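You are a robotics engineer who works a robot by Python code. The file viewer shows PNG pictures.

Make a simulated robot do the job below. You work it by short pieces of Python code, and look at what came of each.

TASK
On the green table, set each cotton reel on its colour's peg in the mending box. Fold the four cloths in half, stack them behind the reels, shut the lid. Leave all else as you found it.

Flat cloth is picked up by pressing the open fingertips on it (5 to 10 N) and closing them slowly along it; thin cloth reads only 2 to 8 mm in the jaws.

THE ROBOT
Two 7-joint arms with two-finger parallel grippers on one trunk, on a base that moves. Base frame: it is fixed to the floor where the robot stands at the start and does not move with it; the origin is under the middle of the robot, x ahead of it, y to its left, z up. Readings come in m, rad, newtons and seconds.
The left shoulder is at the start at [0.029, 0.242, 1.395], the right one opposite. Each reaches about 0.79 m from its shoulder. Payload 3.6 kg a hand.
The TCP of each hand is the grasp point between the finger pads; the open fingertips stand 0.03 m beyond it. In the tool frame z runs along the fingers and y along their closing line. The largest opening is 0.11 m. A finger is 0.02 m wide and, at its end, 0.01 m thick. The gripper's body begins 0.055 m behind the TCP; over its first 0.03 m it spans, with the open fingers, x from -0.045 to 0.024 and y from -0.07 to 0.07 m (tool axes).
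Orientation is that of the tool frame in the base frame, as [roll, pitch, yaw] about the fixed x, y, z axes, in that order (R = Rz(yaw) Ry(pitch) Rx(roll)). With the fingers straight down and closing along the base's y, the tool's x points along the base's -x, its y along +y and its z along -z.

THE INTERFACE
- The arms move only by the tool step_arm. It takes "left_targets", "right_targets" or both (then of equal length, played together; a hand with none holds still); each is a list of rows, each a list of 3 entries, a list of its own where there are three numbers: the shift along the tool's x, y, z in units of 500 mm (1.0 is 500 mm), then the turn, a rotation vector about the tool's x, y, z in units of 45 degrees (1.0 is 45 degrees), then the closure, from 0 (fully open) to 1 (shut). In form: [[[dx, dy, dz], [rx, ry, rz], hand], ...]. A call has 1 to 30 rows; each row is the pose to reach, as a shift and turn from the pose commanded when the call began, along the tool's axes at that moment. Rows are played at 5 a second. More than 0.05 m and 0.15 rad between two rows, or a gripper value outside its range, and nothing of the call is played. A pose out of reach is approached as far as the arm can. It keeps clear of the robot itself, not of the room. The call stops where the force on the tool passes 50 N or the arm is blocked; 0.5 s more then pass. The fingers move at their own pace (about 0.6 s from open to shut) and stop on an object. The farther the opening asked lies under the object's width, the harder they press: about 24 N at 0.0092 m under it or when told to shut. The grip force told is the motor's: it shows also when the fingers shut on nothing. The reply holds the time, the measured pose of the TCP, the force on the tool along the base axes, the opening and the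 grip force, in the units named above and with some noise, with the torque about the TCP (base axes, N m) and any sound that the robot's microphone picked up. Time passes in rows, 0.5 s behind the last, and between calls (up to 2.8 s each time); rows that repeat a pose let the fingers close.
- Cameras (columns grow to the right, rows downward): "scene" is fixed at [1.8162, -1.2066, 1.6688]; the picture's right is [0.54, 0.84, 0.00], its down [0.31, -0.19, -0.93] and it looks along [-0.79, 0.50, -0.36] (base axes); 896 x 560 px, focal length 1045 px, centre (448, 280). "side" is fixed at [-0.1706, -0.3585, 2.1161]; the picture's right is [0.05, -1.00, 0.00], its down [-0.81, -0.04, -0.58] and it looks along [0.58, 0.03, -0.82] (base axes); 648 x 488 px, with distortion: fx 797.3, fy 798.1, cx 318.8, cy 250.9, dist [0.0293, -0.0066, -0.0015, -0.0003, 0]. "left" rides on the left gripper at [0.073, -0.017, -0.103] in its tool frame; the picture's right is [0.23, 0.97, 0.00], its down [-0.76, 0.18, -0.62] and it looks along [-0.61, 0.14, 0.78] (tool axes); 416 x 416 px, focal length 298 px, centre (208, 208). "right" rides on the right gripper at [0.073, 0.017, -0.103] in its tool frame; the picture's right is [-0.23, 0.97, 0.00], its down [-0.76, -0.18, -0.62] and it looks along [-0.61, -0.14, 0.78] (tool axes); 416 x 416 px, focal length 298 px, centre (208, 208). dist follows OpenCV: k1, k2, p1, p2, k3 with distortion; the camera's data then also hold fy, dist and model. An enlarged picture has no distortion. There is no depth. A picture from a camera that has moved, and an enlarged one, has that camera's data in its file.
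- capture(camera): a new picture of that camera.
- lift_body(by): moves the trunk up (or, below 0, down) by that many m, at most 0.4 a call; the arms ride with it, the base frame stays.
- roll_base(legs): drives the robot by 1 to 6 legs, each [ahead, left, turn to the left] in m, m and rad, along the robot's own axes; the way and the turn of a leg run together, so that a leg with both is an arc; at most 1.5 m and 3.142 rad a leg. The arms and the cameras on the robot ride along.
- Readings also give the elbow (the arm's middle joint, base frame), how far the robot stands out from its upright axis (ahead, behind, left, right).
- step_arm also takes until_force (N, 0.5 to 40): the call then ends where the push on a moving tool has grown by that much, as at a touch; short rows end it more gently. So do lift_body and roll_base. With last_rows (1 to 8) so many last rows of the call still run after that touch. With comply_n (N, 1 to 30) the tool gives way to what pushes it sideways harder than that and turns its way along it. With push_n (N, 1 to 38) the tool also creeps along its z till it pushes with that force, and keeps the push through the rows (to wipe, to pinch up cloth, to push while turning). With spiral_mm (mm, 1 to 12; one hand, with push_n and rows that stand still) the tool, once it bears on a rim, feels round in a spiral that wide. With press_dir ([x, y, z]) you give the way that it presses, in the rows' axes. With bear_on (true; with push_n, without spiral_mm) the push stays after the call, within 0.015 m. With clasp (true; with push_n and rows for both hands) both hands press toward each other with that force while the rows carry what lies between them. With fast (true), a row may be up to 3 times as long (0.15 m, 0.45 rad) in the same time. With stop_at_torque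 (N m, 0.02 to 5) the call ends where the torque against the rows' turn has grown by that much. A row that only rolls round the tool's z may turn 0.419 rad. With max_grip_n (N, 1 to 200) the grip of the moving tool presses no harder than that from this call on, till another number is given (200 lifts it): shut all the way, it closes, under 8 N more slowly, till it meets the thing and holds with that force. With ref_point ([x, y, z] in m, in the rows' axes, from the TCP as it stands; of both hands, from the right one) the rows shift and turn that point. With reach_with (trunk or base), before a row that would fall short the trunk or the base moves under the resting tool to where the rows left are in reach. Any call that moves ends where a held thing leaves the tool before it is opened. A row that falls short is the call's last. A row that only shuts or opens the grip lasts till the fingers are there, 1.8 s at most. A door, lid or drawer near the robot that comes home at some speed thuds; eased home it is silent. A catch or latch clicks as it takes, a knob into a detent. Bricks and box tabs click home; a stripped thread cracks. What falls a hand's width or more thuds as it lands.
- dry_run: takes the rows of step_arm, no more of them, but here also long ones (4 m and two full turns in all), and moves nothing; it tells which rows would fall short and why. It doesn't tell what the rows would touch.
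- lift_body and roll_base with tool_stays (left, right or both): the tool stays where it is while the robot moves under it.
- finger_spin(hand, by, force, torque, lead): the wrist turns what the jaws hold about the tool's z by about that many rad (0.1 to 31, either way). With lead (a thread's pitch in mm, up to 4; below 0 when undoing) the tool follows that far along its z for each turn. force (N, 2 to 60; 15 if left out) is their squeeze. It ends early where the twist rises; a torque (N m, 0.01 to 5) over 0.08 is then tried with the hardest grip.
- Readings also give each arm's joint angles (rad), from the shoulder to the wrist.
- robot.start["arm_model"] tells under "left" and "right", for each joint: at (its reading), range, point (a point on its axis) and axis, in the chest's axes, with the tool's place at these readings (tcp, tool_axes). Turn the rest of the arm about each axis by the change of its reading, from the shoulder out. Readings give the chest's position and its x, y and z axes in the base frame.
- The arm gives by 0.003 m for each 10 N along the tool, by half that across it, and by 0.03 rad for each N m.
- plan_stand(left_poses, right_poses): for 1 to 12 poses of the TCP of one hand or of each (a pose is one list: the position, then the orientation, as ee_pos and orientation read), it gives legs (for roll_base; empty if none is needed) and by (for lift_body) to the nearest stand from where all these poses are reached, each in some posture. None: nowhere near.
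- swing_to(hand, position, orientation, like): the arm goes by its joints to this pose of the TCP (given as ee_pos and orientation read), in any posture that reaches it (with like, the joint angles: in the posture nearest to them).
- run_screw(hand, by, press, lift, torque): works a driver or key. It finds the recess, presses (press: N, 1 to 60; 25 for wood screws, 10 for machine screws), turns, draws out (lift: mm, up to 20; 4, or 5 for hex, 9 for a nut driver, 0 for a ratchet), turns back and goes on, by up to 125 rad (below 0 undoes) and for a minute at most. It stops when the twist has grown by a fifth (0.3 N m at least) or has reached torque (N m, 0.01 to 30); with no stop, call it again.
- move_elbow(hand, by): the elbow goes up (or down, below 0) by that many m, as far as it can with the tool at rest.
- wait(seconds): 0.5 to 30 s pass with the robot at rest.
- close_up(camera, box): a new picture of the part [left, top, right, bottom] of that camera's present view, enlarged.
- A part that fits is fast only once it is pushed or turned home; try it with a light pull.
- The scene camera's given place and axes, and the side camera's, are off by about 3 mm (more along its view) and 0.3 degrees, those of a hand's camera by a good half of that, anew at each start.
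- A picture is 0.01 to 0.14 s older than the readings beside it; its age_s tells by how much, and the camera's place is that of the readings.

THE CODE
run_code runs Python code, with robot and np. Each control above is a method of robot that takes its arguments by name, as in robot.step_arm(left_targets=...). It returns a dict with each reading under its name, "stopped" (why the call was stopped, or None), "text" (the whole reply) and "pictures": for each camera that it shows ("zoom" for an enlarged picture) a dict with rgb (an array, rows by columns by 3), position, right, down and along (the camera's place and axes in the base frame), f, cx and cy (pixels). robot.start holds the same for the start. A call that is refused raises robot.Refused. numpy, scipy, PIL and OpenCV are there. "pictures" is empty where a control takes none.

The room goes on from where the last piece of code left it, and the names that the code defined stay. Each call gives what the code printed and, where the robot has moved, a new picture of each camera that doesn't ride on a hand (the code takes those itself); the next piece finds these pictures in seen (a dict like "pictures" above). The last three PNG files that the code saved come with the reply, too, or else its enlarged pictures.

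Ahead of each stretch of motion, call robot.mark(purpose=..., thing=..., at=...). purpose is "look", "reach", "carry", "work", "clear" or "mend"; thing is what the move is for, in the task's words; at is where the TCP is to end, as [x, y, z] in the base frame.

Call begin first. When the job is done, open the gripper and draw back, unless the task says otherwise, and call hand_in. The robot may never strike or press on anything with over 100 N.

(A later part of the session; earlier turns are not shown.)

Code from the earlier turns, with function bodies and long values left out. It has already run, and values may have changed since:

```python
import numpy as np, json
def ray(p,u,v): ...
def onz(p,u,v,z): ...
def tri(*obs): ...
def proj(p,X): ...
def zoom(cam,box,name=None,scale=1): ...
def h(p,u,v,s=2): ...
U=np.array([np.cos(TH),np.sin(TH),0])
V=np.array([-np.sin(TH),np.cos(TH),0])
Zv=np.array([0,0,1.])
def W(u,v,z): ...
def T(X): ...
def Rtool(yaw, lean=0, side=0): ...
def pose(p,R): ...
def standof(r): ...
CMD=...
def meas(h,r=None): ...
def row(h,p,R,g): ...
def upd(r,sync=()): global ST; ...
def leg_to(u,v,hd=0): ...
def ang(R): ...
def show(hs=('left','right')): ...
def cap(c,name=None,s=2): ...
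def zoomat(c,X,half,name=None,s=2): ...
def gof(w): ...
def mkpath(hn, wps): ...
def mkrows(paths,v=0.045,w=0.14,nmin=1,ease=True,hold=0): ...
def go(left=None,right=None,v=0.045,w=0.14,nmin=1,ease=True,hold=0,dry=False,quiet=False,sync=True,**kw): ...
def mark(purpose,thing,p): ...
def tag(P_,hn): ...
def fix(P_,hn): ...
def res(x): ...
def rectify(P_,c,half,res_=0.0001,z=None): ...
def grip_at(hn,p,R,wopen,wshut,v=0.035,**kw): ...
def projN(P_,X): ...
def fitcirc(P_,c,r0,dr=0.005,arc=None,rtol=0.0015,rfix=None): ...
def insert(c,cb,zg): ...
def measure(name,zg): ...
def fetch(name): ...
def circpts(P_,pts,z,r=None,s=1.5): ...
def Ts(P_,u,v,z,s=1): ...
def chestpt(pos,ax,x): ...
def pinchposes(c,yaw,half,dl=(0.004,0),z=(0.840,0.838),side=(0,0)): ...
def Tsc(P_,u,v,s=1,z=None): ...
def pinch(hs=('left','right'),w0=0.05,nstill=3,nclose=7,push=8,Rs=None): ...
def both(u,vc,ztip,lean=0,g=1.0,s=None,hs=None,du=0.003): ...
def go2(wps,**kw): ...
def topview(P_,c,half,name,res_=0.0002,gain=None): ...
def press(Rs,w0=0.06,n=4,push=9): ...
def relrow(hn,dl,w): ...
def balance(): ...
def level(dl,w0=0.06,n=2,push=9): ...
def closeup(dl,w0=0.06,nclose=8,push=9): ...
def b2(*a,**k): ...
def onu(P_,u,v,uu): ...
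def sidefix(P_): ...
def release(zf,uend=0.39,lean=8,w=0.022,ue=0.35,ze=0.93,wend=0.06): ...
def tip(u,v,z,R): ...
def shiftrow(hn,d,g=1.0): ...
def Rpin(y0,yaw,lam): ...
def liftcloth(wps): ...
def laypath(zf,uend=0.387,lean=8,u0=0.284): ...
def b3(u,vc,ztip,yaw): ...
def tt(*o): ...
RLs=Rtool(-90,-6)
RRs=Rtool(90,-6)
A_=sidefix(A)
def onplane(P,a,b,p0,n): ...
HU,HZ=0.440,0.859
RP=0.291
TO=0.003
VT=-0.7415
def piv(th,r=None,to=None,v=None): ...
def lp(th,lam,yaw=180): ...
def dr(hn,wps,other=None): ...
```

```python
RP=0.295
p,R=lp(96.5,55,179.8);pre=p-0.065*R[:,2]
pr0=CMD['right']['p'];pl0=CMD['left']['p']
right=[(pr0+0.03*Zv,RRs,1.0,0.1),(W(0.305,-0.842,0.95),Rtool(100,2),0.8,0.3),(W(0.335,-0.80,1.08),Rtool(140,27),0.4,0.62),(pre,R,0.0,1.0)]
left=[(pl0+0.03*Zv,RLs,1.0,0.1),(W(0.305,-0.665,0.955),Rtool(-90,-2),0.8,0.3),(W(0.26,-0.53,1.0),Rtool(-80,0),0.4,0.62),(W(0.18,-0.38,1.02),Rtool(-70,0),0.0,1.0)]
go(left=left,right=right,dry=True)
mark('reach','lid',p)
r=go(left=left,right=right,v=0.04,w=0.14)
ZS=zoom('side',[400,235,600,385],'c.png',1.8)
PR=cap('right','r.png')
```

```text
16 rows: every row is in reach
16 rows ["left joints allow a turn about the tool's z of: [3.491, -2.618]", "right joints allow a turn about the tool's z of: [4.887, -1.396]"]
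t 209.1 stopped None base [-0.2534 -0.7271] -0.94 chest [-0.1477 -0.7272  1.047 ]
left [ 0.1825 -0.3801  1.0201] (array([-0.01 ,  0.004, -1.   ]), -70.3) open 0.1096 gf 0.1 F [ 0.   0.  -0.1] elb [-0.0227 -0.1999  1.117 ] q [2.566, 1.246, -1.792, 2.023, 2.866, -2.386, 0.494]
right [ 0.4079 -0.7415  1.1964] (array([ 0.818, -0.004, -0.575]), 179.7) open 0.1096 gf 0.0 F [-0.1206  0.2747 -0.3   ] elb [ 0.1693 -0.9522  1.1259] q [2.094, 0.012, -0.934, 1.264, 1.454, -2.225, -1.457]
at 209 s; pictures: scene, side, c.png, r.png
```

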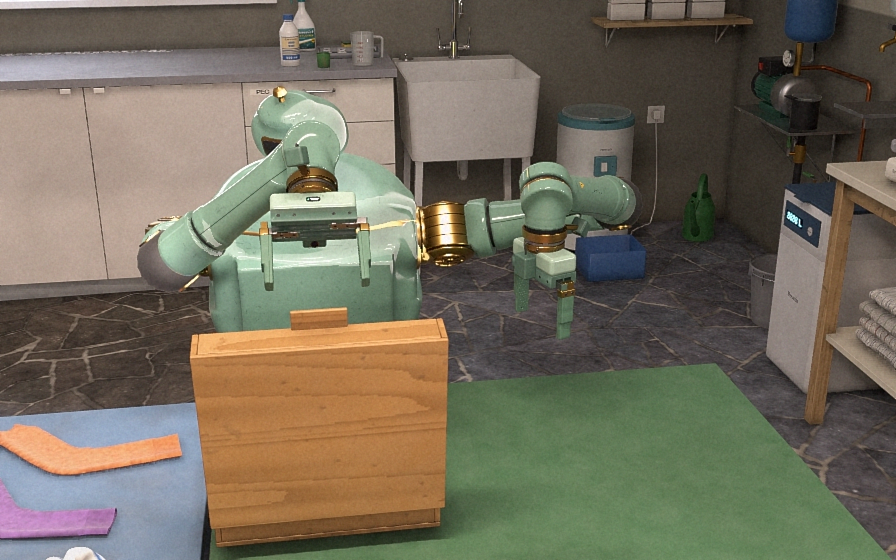

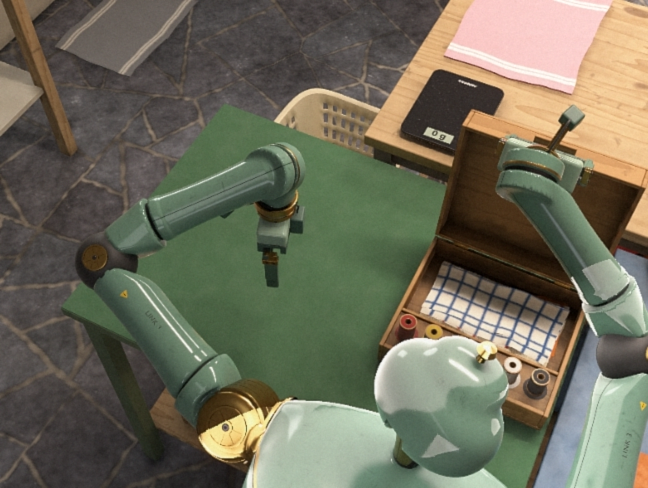

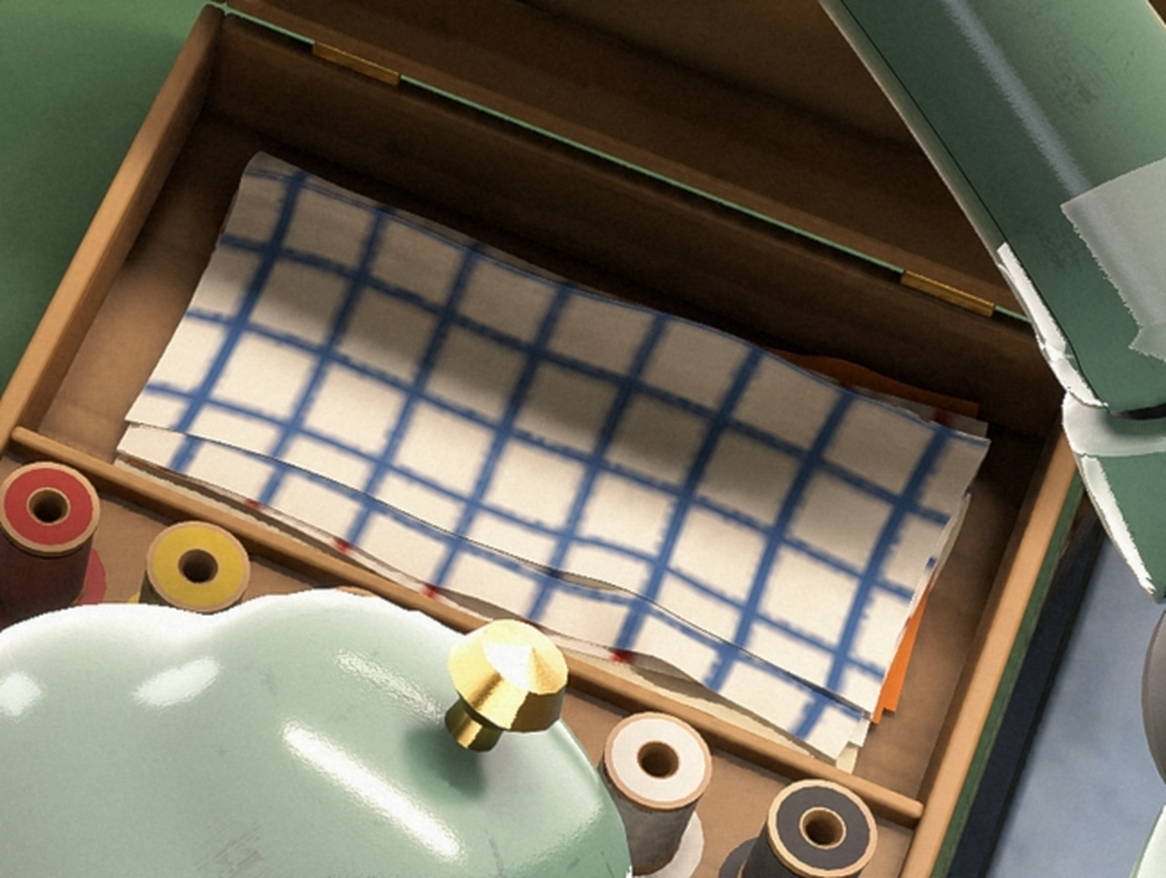

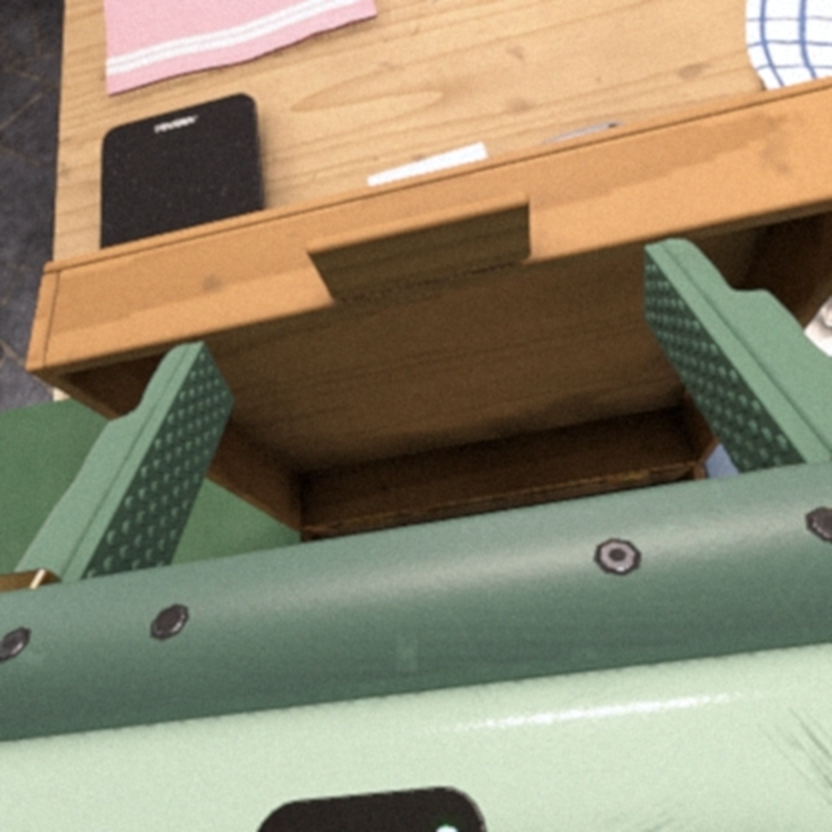

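```python
B=zoom('scene',[250,250,386,335],'t2.png',1.3)
C=zoom('right',[140,60,280,200],'r.png',2.5)
D=zoom('right',[130,215,370,285],'r2.png',2.5)
p,R=CMD['right']['p'],CMD['right']['R']
for sy in(-1,1):
  for x in(-0.01,0.01):
    X=p+R@np.array([x,sy*0.0548,0.03]);print(sy,x,np.round(T(X),4),np.round(proj(B,X)*1.3,1))
```

```text
-1 -0.01 [ 0.427  -0.6868  1.1709] [962.7 352. ]
-1 0.01 [ 0.4385 -0.6868  1.1873] [965.1 277.8]
1 -0.01 [ 0.4265 -0.7964  1.171 ] [219.6 391.8]
1 0.01 [ 0.438  -0.7964  1.1874] [212.5 317.3]
at 209 s; pictures: t2.png, r.png, r2.png
```

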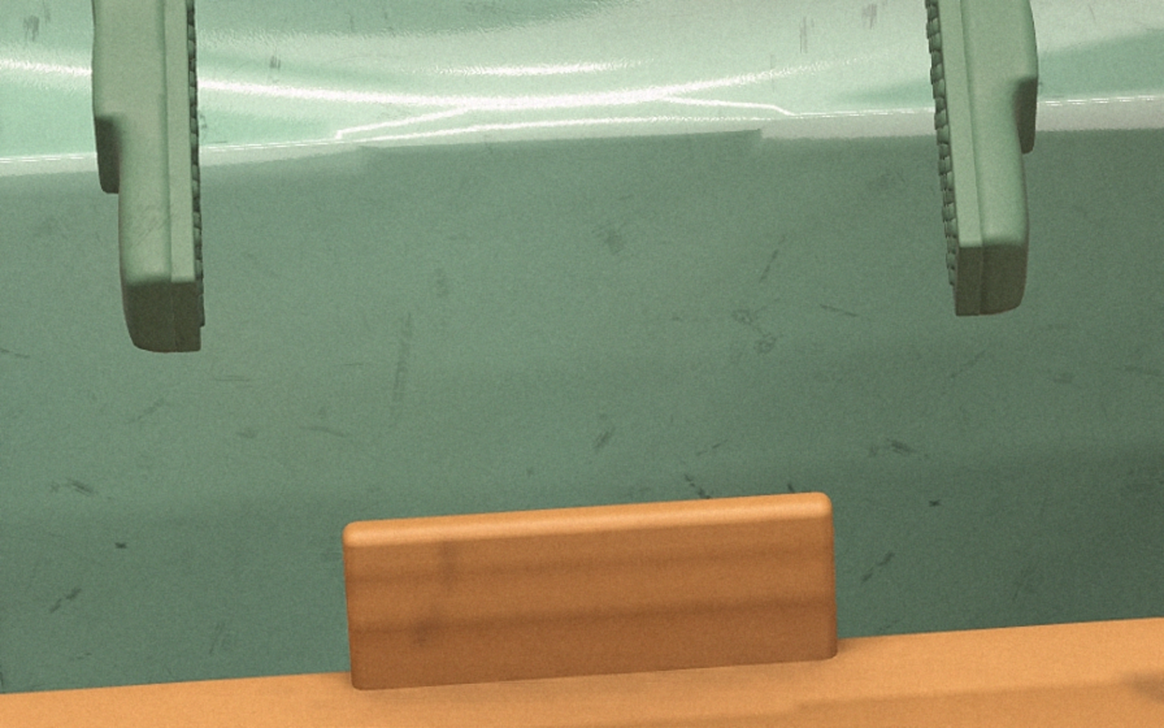

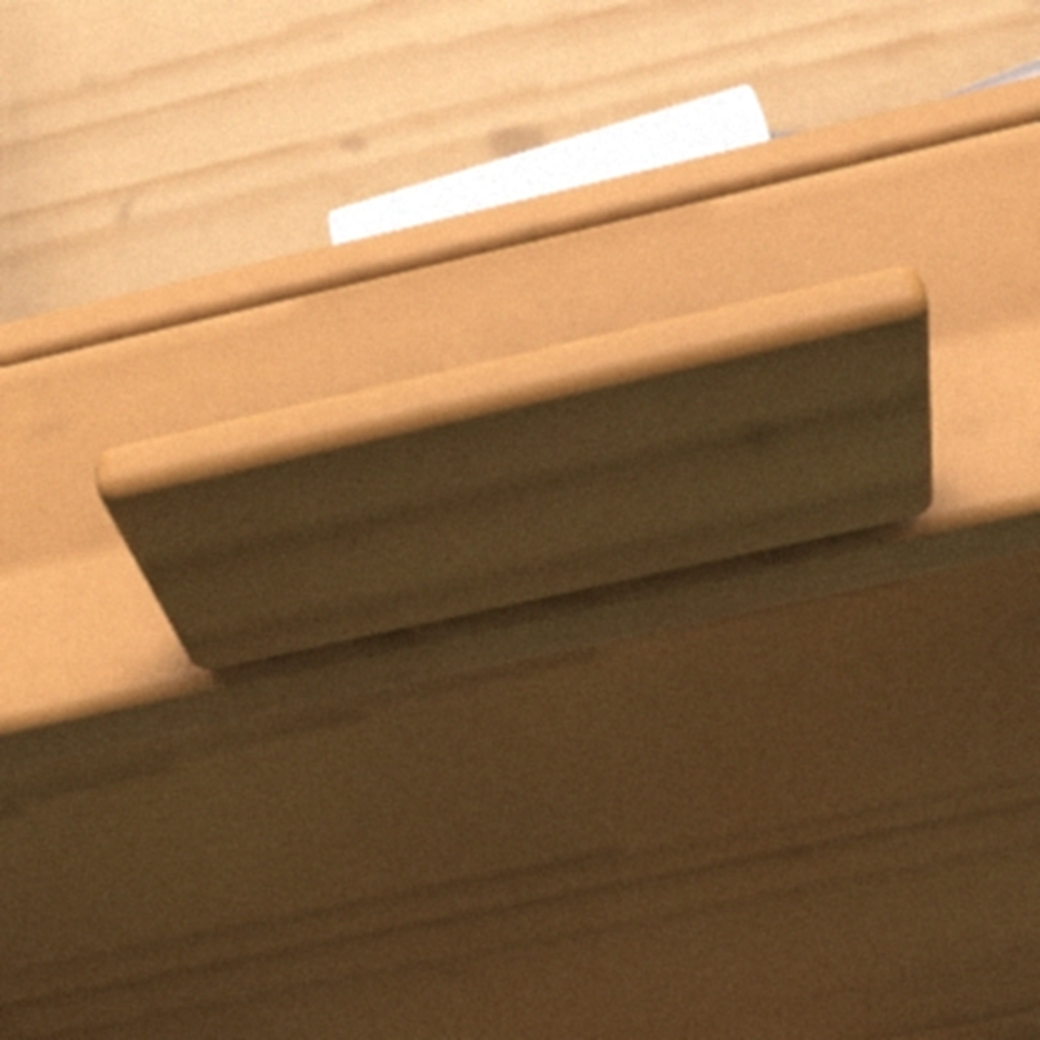

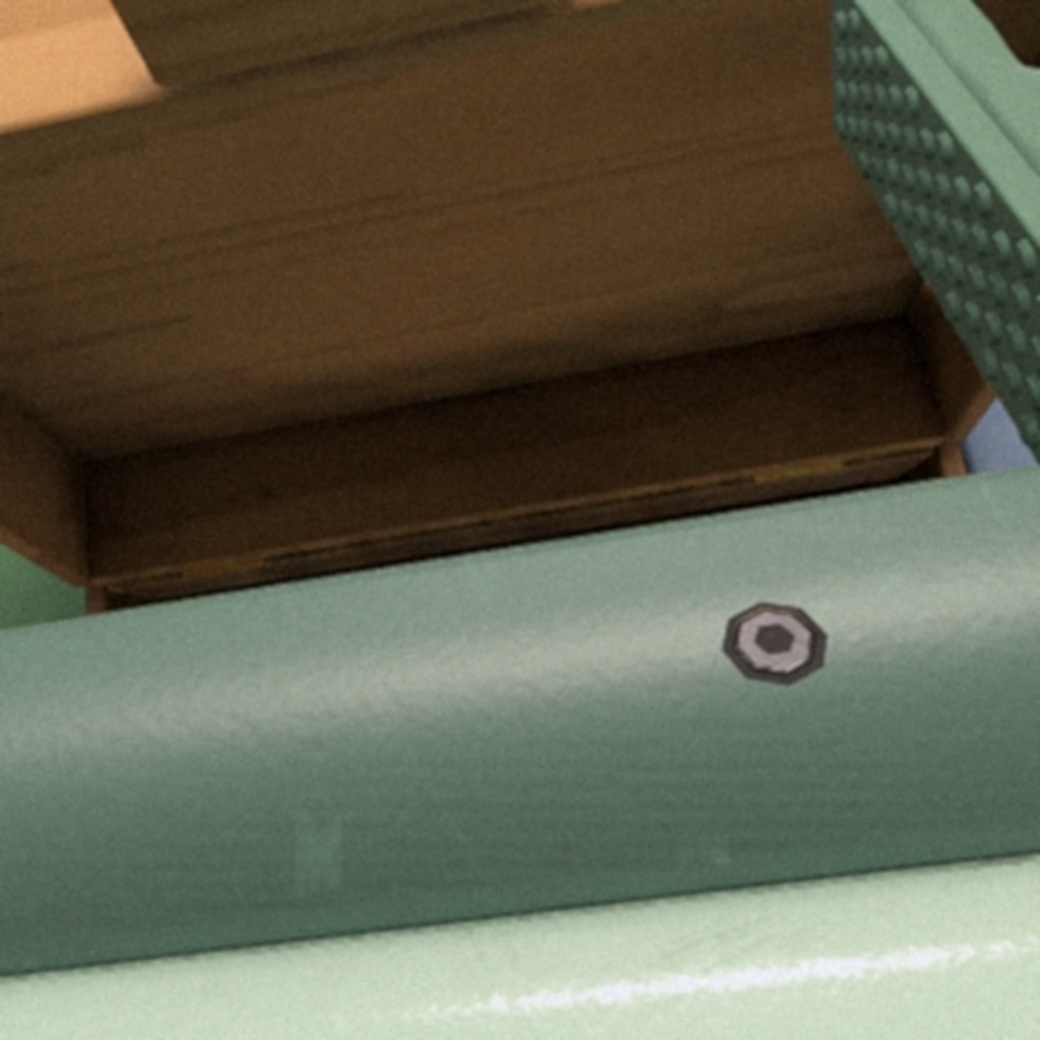

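```python
Cf=fix(C,'right');Df=fix(D,'right')
def Bp(a,b): return (B,(a+13)/1.3,(b+37)/1.3)
tl=tt(Bp(829,505),(Cf,99/2.5,476/2.5));tr=tt(Bp(344,535),(Cf,924/2.5,292/2.5))
print('tip L',tl,'\ntip R',tr)
print('with side',tt(Bp(829,505),(Cf,99/2.5,476/2.5),(A_,218/1.5,140/1.5)),tt(Bp(344,535),(Cf,924/2.5,292/2.5),(A_,787/1.5,334/1.5)))
for nm,P,a,b,vv in(('base inner L',Cf,197/2.5,666/2.5,tl[0][1]),('base inner R',Cf,932/2.5,508/2.5,tr[0][1])):
    print(nm,T(onplane(P,a,b,W(0.47,vv,1),V)))
ut=(tl[0][0]+tr[0][0])/2
for nm,a,b in(('base outer L',837,657),('base outer R',353,689)):
    print(nm,T(onplane(*Bp(a,b),W(ut-0.0005,-0.74,1),U)))
# hinges
S=sidefix(ZS)
print('hinge R',tt((S,948/1.8,292/1.8),(Df,798/2.5,470/2.5)))
print('hinge L',tt((S,357/1.8,63/1.8),(Df,222/2.5,568/2.5)))
for nm,a,b in(('hR',948,292),('hL',357,63)): print(nm,T(onz(S,a/1.8,b/1.8,0.859)))
PRf=fix(PR,'right')
for nm,a,b in (('rim L',28,371),('rim mid',335,303),('rim R',830,212),('outer L',45,263),('outer R',830,80)):
    print(nm,T(onz(PRf,a/2,b/2,1.135)))
```

```text
tip L (array([ 0.4755, -0.7078,  1.1622]), array([0.0003, 0.0003])) 
tip R (array([ 0.4751, -0.7771,  1.1617]), array([0.0003, 0.0003]))
with side (array([ 0.4757, -0.7073,  1.1623]), array([0.0009, 0.0003, 0.0011])) (array([ 0.4754, -0.7764,  1.1621]), array([0.0011, 0.0006, 0.0015]))
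base inner L [ 0.4693 -0.7078  1.139 ]
base inner R [ 0.4736 -0.7771  1.1307]
base outer L [ 0.4748 -0.7078  1.1378]
base outer R [ 0.4748 -0.7775  1.1374]
hinge R (array([ 0.4302, -0.8393,  0.8698]), array([0.0006, 0.0006]))
hinge L (array([ 0.4284, -0.6398,  0.873 ]), array([0.0008, 0.0008]))
hR [ 0.4384 -0.8402  0.859 ]
hL [ 0.4384 -0.6388  0.859 ]
rim L [ 0.4696 -0.5846  1.135 ]
rim mid [ 0.4699 -0.7073  1.135 ]
rim R [ 0.4639 -0.8687  1.135 ]
outer L [ 0.5156 -0.5895  1.135 ]
outer R [ 0.5116 -0.8838  1.135 ]
at 209 s; pictures: none, as the robot has not moved
```

```python
E=zoom('scene',[170,310,470,560],'e.png',1.6)
F=zoom('side',[365,190,485,400],'f.png',2.0)
G=zoom('side',[500,330,620,440],'g.png',1.6)
```

```text
at 209 s; pictures: e.png, f.png, g.png
```

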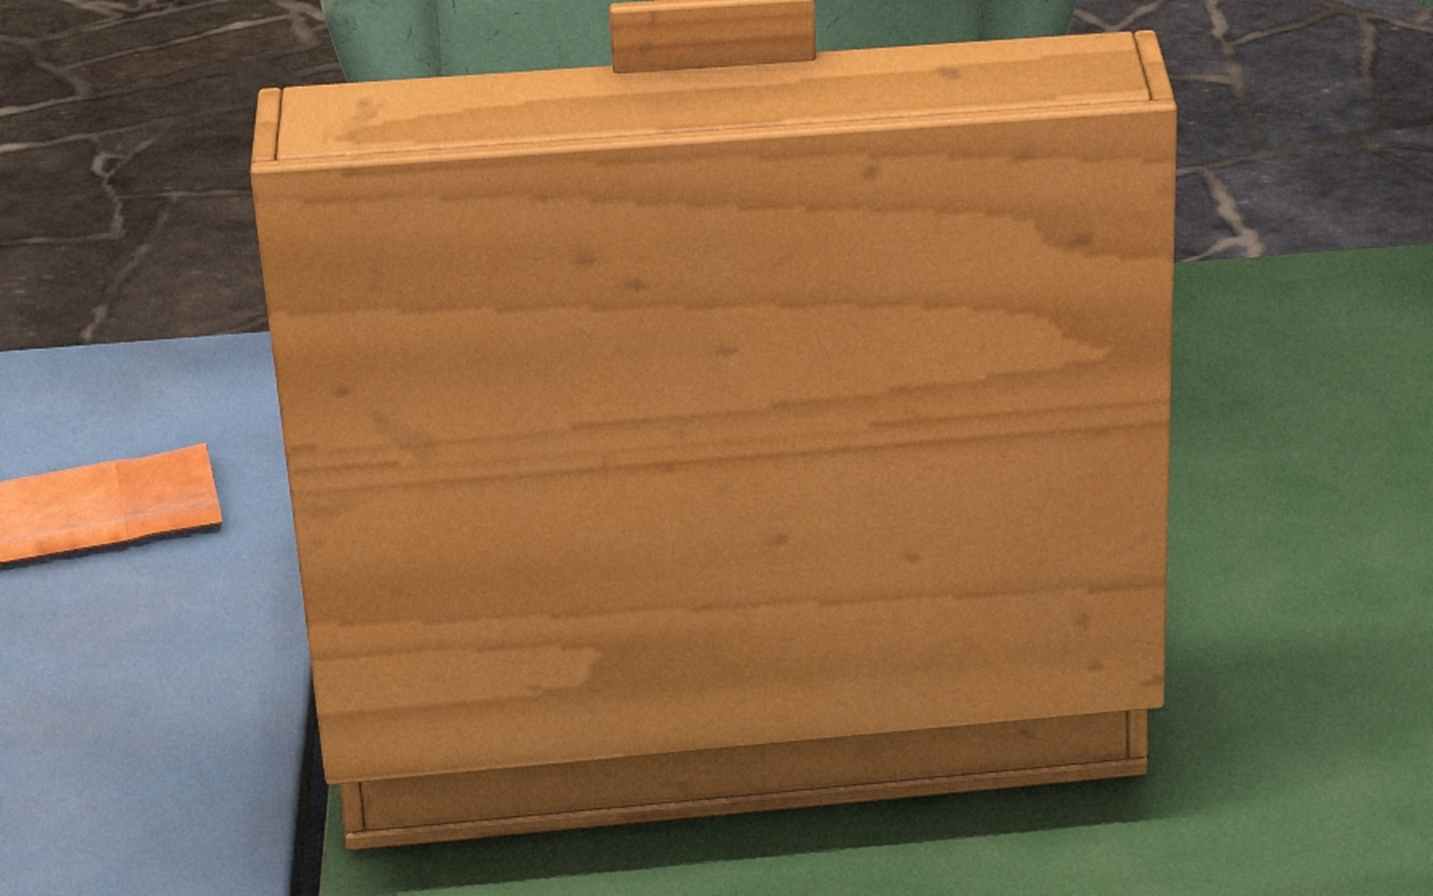

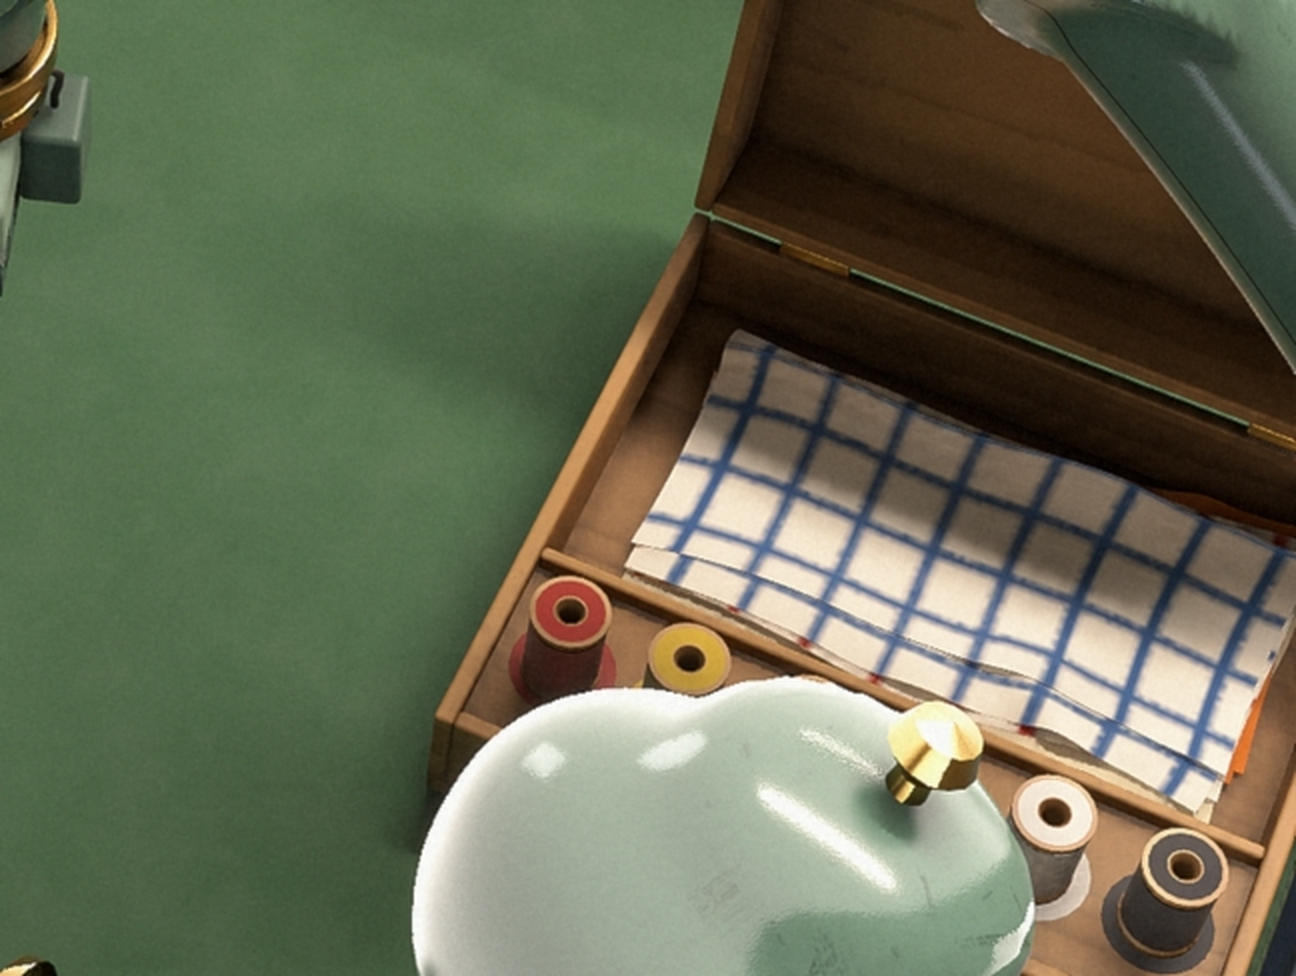

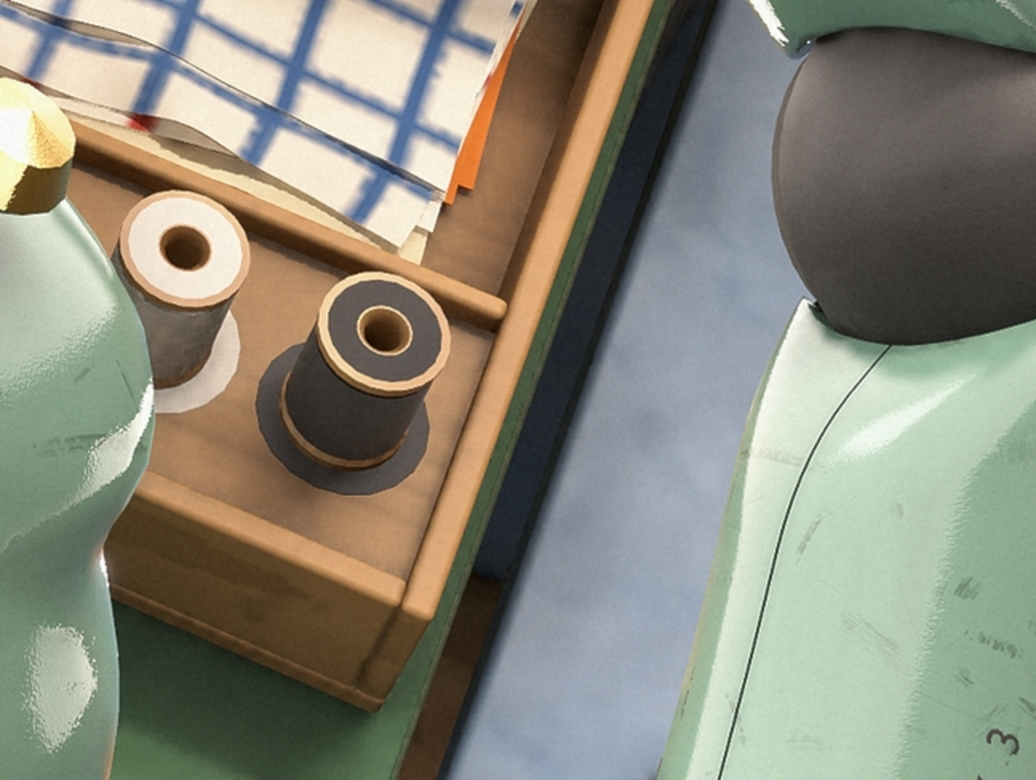

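```python
from scipy.optimize import least_squares
Ff,Gf=sidefix(F),sidefix(G)
def model(x):
    hu,hz,L,Dp,th,vl,vr,psi,ox,oy,zt,tt_,tl_=x
    a=np.radians(th)
    def P(u,v,z): return W(u+psi*(v+0.74),v-psi*(u-hu),z)
    def lid(r,t,v): return P(hu-r*np.cos(a)+t*np.sin(a),v,hz+r*np.sin(a)+t*np.cos(a))
    vc=(vl+vr)/2
    sc=[(lid(L,Dp,vl),1176,106),(lid(L,Dp,vr),251,170),(lid(L,0,vl),1156,29),(lid(L,0,vr),259,88),(lid(0,Dp,vl),1163,707),(lid(0,Dp,vr),326,784),(P(hu,vl,zt),1147,774),(P(hu,vr,zt),346,850)]
    res=[]
    for X,a_,b_ in sc: res+=list((proj(E,X)*1.6+[ox,oy]-[a_,b_])*0.33)
    for X,a_,b_ in((lid(L+tl_,tt_,vc+0.035),829,503),(lid(L+tl_,tt_,vc-0.035),344,533)):
        res+=list((proj(B,X)*1.3+np.array([ox,oy])*0.33/0.146-[a_,b_])*0.146)
    for Pc,s,X,a_,b_,k in((Ff,2,P(hu,vl,hz),695,211,0.35),(Ff,2,P(hu-L,vl,hz),433,716,0.35),(Ff,2,P(hu-L,vl,zt),426,784,0.35),(Gf,1.6,P(hu-L,vr,hz),433,620,0.23),(Gf,1.6,P(hu-L,vr,zt),380,713,0.23),
        (A_,1.5,lid(L+tl_,tt_,vc+0.035),218,140,0.115),(A_,1.5,lid(L+tl_,tt_,vc-0.035),787,334,0.115),
        (PRf,2,lid(L,0,vl),26,372,0.4),(PRf,2,lid(L,Dp,vl),45,263,0.4),(Cf,2.5,lid(L+tl_,tt_,vc+0.035),99,474,0.085),(Cf,2.5,lid(L+tl_,tt_,vc-0.035),924,290,0.085),(Df,2.5,P(hu,vl,hz),84,587,0.3),(Df,2.5,P(hu,vr,hz),962,441,0.3)):
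        res+=list((proj(Pc,X)*s-[a_,b_])*k)
    res.append((zt-0.802)*300)
    return np.array(res)
f=least_squares(model,[0.44,0.859,0.273,0.047,97,-0.585,-0.895,0,0,0,0.802,0.003,0.025],x_scale=[.001]*4+[.2,.001,.001,.003,3,3,.001,.001,.001])
print(dict(zip('hu,hz,L,Dp,th,vl,vr,psi,ox,oy,zt,tt,tl'.split(','),np.round(f.x,4))));print(np.round(f.fun,1))
```

```text
{'hu': np.float64(0.4328), 'hz': np.float64(0.8713), 'L': np.float64(0.2681), 'Dp': np.float64(0.0499), 'th': np.float64(97.5383), 'vl': np.float64(-0.5862), 'vr': np.float64(-0.8949), 'psi': np.float64(-0.0004), 'ox': np.float64(-10.0755), 'oy': np.float64(-14.2829), 'zt': np.float64(0.8046), 'tt': np.float64(0.0039), 'tl': np.float64(0.0261)}
[ 0.1  0.8  0.7 -0.8 -0.4  1.5  1.   0.1 -0.6  1.6 -0.5  0.2 -1.5 -1.
 -0.5 -2.6  1.2  0.2  0.5  0.1  0.7 -2.   0.4 -1.6 -0.8  3.3  1.1 -1.2
 -1.4  3.2 -0.7  0.   0.5  0.4  0.4  0.1  0.5  1.3 -2.   0.6 -1.4 -0.3
 -0.8 -2.2  3.  -2.7  0.8]
at 209 s; pictures: none, as the robot has not moved
```

```python
HU,HZ,RP,TO,VT=0.435,0.869,0.287,0.004,-0.7422
TH0=97.1
p,R=lp(TH0,55,180);print(T(piv(TH0)))
mark('reach','lid',p)
paths={'right':mkpath('right',[(p,R,gof(0.088))])}
rows=mkrows(paths,v=0.022)['right_targets']
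rows+=[row('right',p,R,1.0)]
r=upd(robot.step_arm(right_targets=rows,max_grip_n=18),('right',));CMD['right']['g']=1.0
show(('right',))
zoom('scene',[250,270,386,355],'t2.png',1.2)
zoom('right',[100,70,320,290],'r.png',2.2)
```

```text
[ 0.4744 -0.7422  1.1533]
t 211.6 stopped None base [-0.2534 -0.7272] -0.94 chest [-0.1477 -0.7273  1.047 ]
right [ 0.4587 -0.7425  1.1652] (array([ 0.818, -0.001, -0.575]), -180.0) open 0.0702 gf 16.2 F [-0.6612 -2.4744 -0.4   ] elb [ 0.1726 -0.9432  1.112 ] q [2.051, -0.014, -0.969, 1.098, 1.265, -1.965, -1.67]
at 212 s; pictures: scene, side, t2.png, r.png
```

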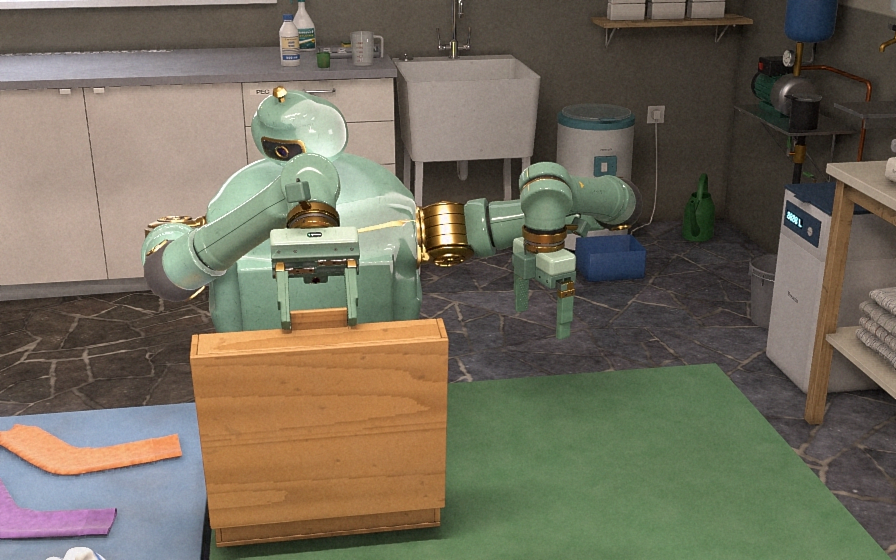

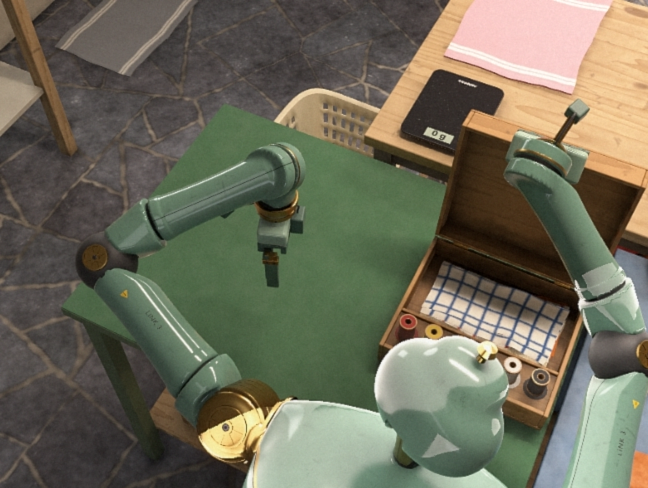

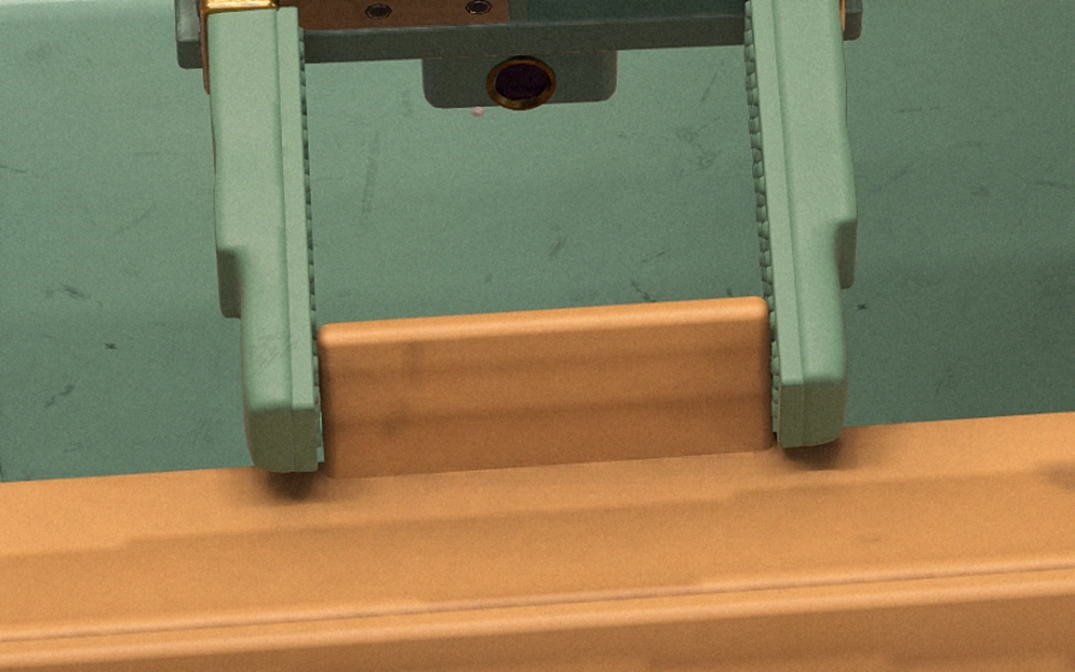

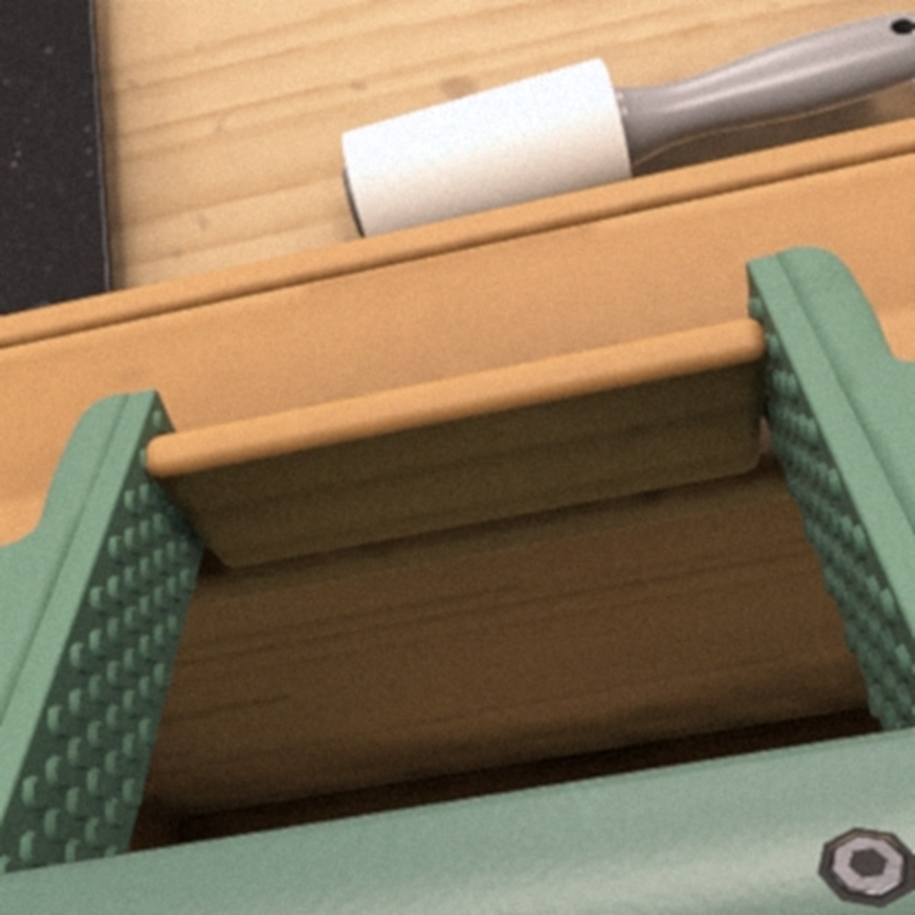

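```python
VT=-0.7428
LE=27
def lam(th): return LE+(55-LE)*th/TH0
def arc(ths): return [row('right',*lp(t,lam(t),180),1.0) for t in ths]
print(robot.dry_run(right_targets=arc(np.linspace(93,-1,24)))['text'])
mark('work','lid',lp(0,LE)[0])
r=upd(robot.step_arm(right_targets=arc([96.3,95.3,94.3,93.3,92.3,91.3,90.3,89.3]),until_force=12),('right',))
print([l for l in r['text'].split('\n') if not l.startswith(('clock','left','trunk travel','robot x','stands out','chest '))]);show(('right',))
zoom('right',[100,70,320,290],'r.png',2.2)
```

```text
every row is in reach
['right_ee_pos: [0.6825, -0.6841, 1.1682]', 'right_orientation: [-3.121, -0.93, -0.432]', 'right_wrist_force: [2.8, -2.2, 0.4]', 'right_ft_torque: [0.09, -0.31, -0.23]', 'right_opening: 0.0699', 'right_finger_force: 15.5', 'right_joint angles: [2.037, 0.024, -0.941, 1.274, 1.415, -2.178, -1.478]', 'right_elbow: [0.3709, -0.7799, 1.108]', "right joints allow a turn about the tool's z of: [4.887, -1.396]"]
t 213.7 stopped None base [-0.2534 -0.7272] -0.94 chest [-0.1472 -0.7272  1.0468]
right [ 0.4205 -0.7427  1.1682] (array([ 0.802,  0.006, -0.598]), 179.9) open 0.0699 gf 15.5 F [ 3.4481 -0.889   0.4   ] elb [ 0.1737 -0.9557  1.108 ] q [2.037, 0.024, -0.941, 1.274, 1.415, -2.178, -1.478]
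at 214 s; pictures: scene, side, r.png
```

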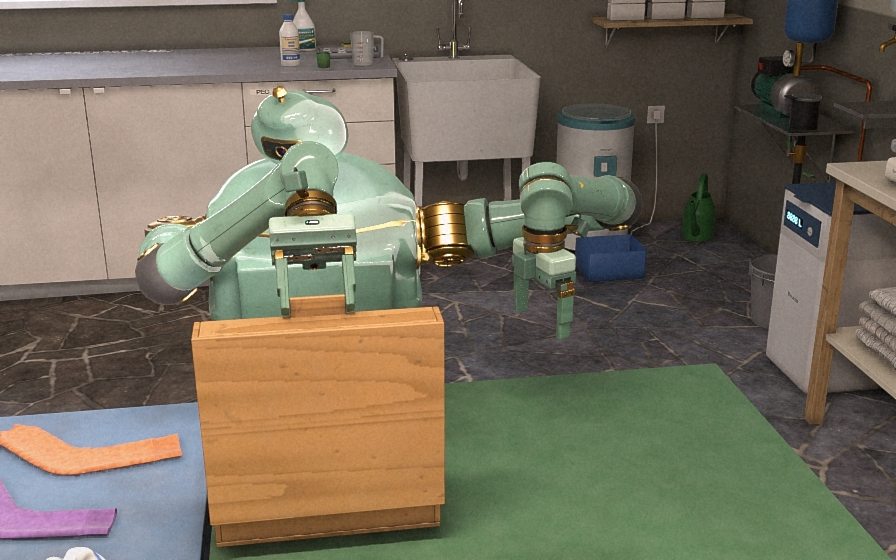

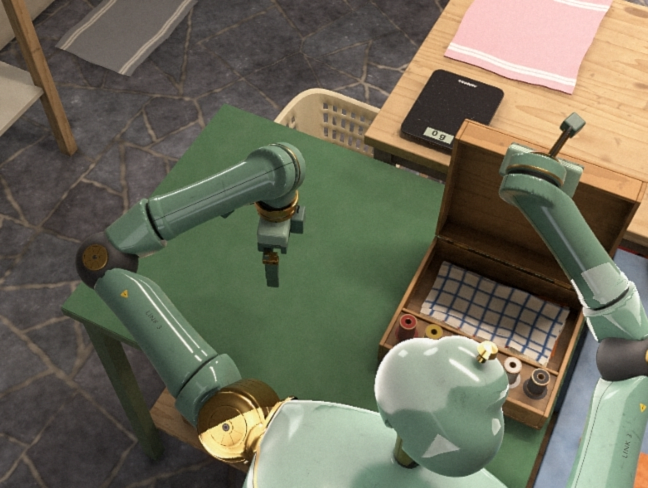

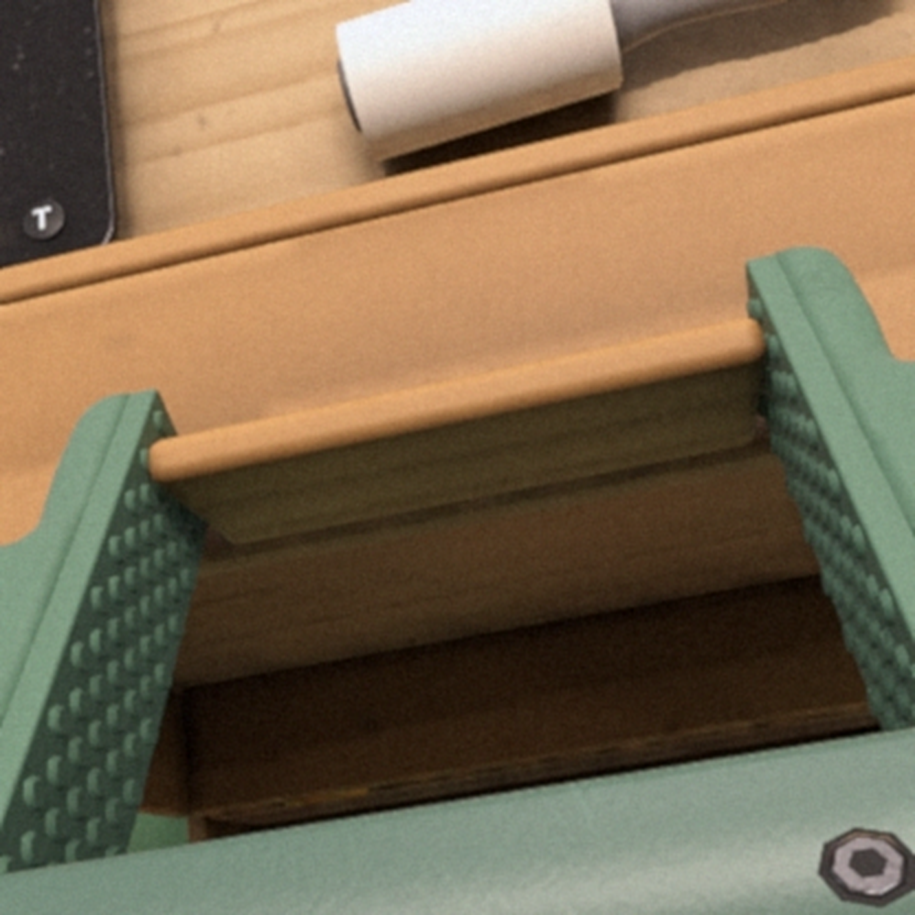

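```python
ths=[87.5,84.5,81,77.5,74,70.5,67,63.5,60,56.5,53,49.5,46,43,41]
r=upd(robot.step_arm(right_targets=arc(ths)),('right',))
print([l for l in r['text'].split('\n') if not l.startswith(('clock','left','trunk travel','robot x','stands out','chest '))]);show(('right',))
zoom('right',[100,70,320,290],'r.png',2.2)
zoom('scene',[170,270,470,560],'e.png',1.3)
```

```text
['right_ee_pos: [0.4855, -0.5971, 1.0789]', 'right_orientation: [-3.14, -0.672, -0.413]', 'right_wrist_force: [2.0, 6.7, 2.2]', 'right_ft_torque: [0.3, -0.25, -0.13]', 'right_opening: 0.0699', 'right_finger_force: 16.0', 'right_joint angles: [2.311, 0.255, -1.311, 2.039, 2.311, -2.33, -0.552]', 'right_elbow: [0.317, -0.83, 1.18]', "right joints allow a turn about the tool's z of: [4.014, -2.793]"]
t 217.1 stopped None base [-0.2534 -0.7271] -0.94 chest [-0.1484 -0.7263  1.0479]
right [ 0.2051 -0.7422  1.0789] (array([ 0.623,  0.002, -0.783]), -179.9) open 0.0699 gf 16.0 F [-0.8617  6.9388  2.2   ] elb [ 0.1445 -1.0232  1.18  ] q [2.311, 0.255, -1.311, 2.039, 2.311, -2.33, -0.552]
at 217 s; pictures: scene, side, r.png, e.png
```

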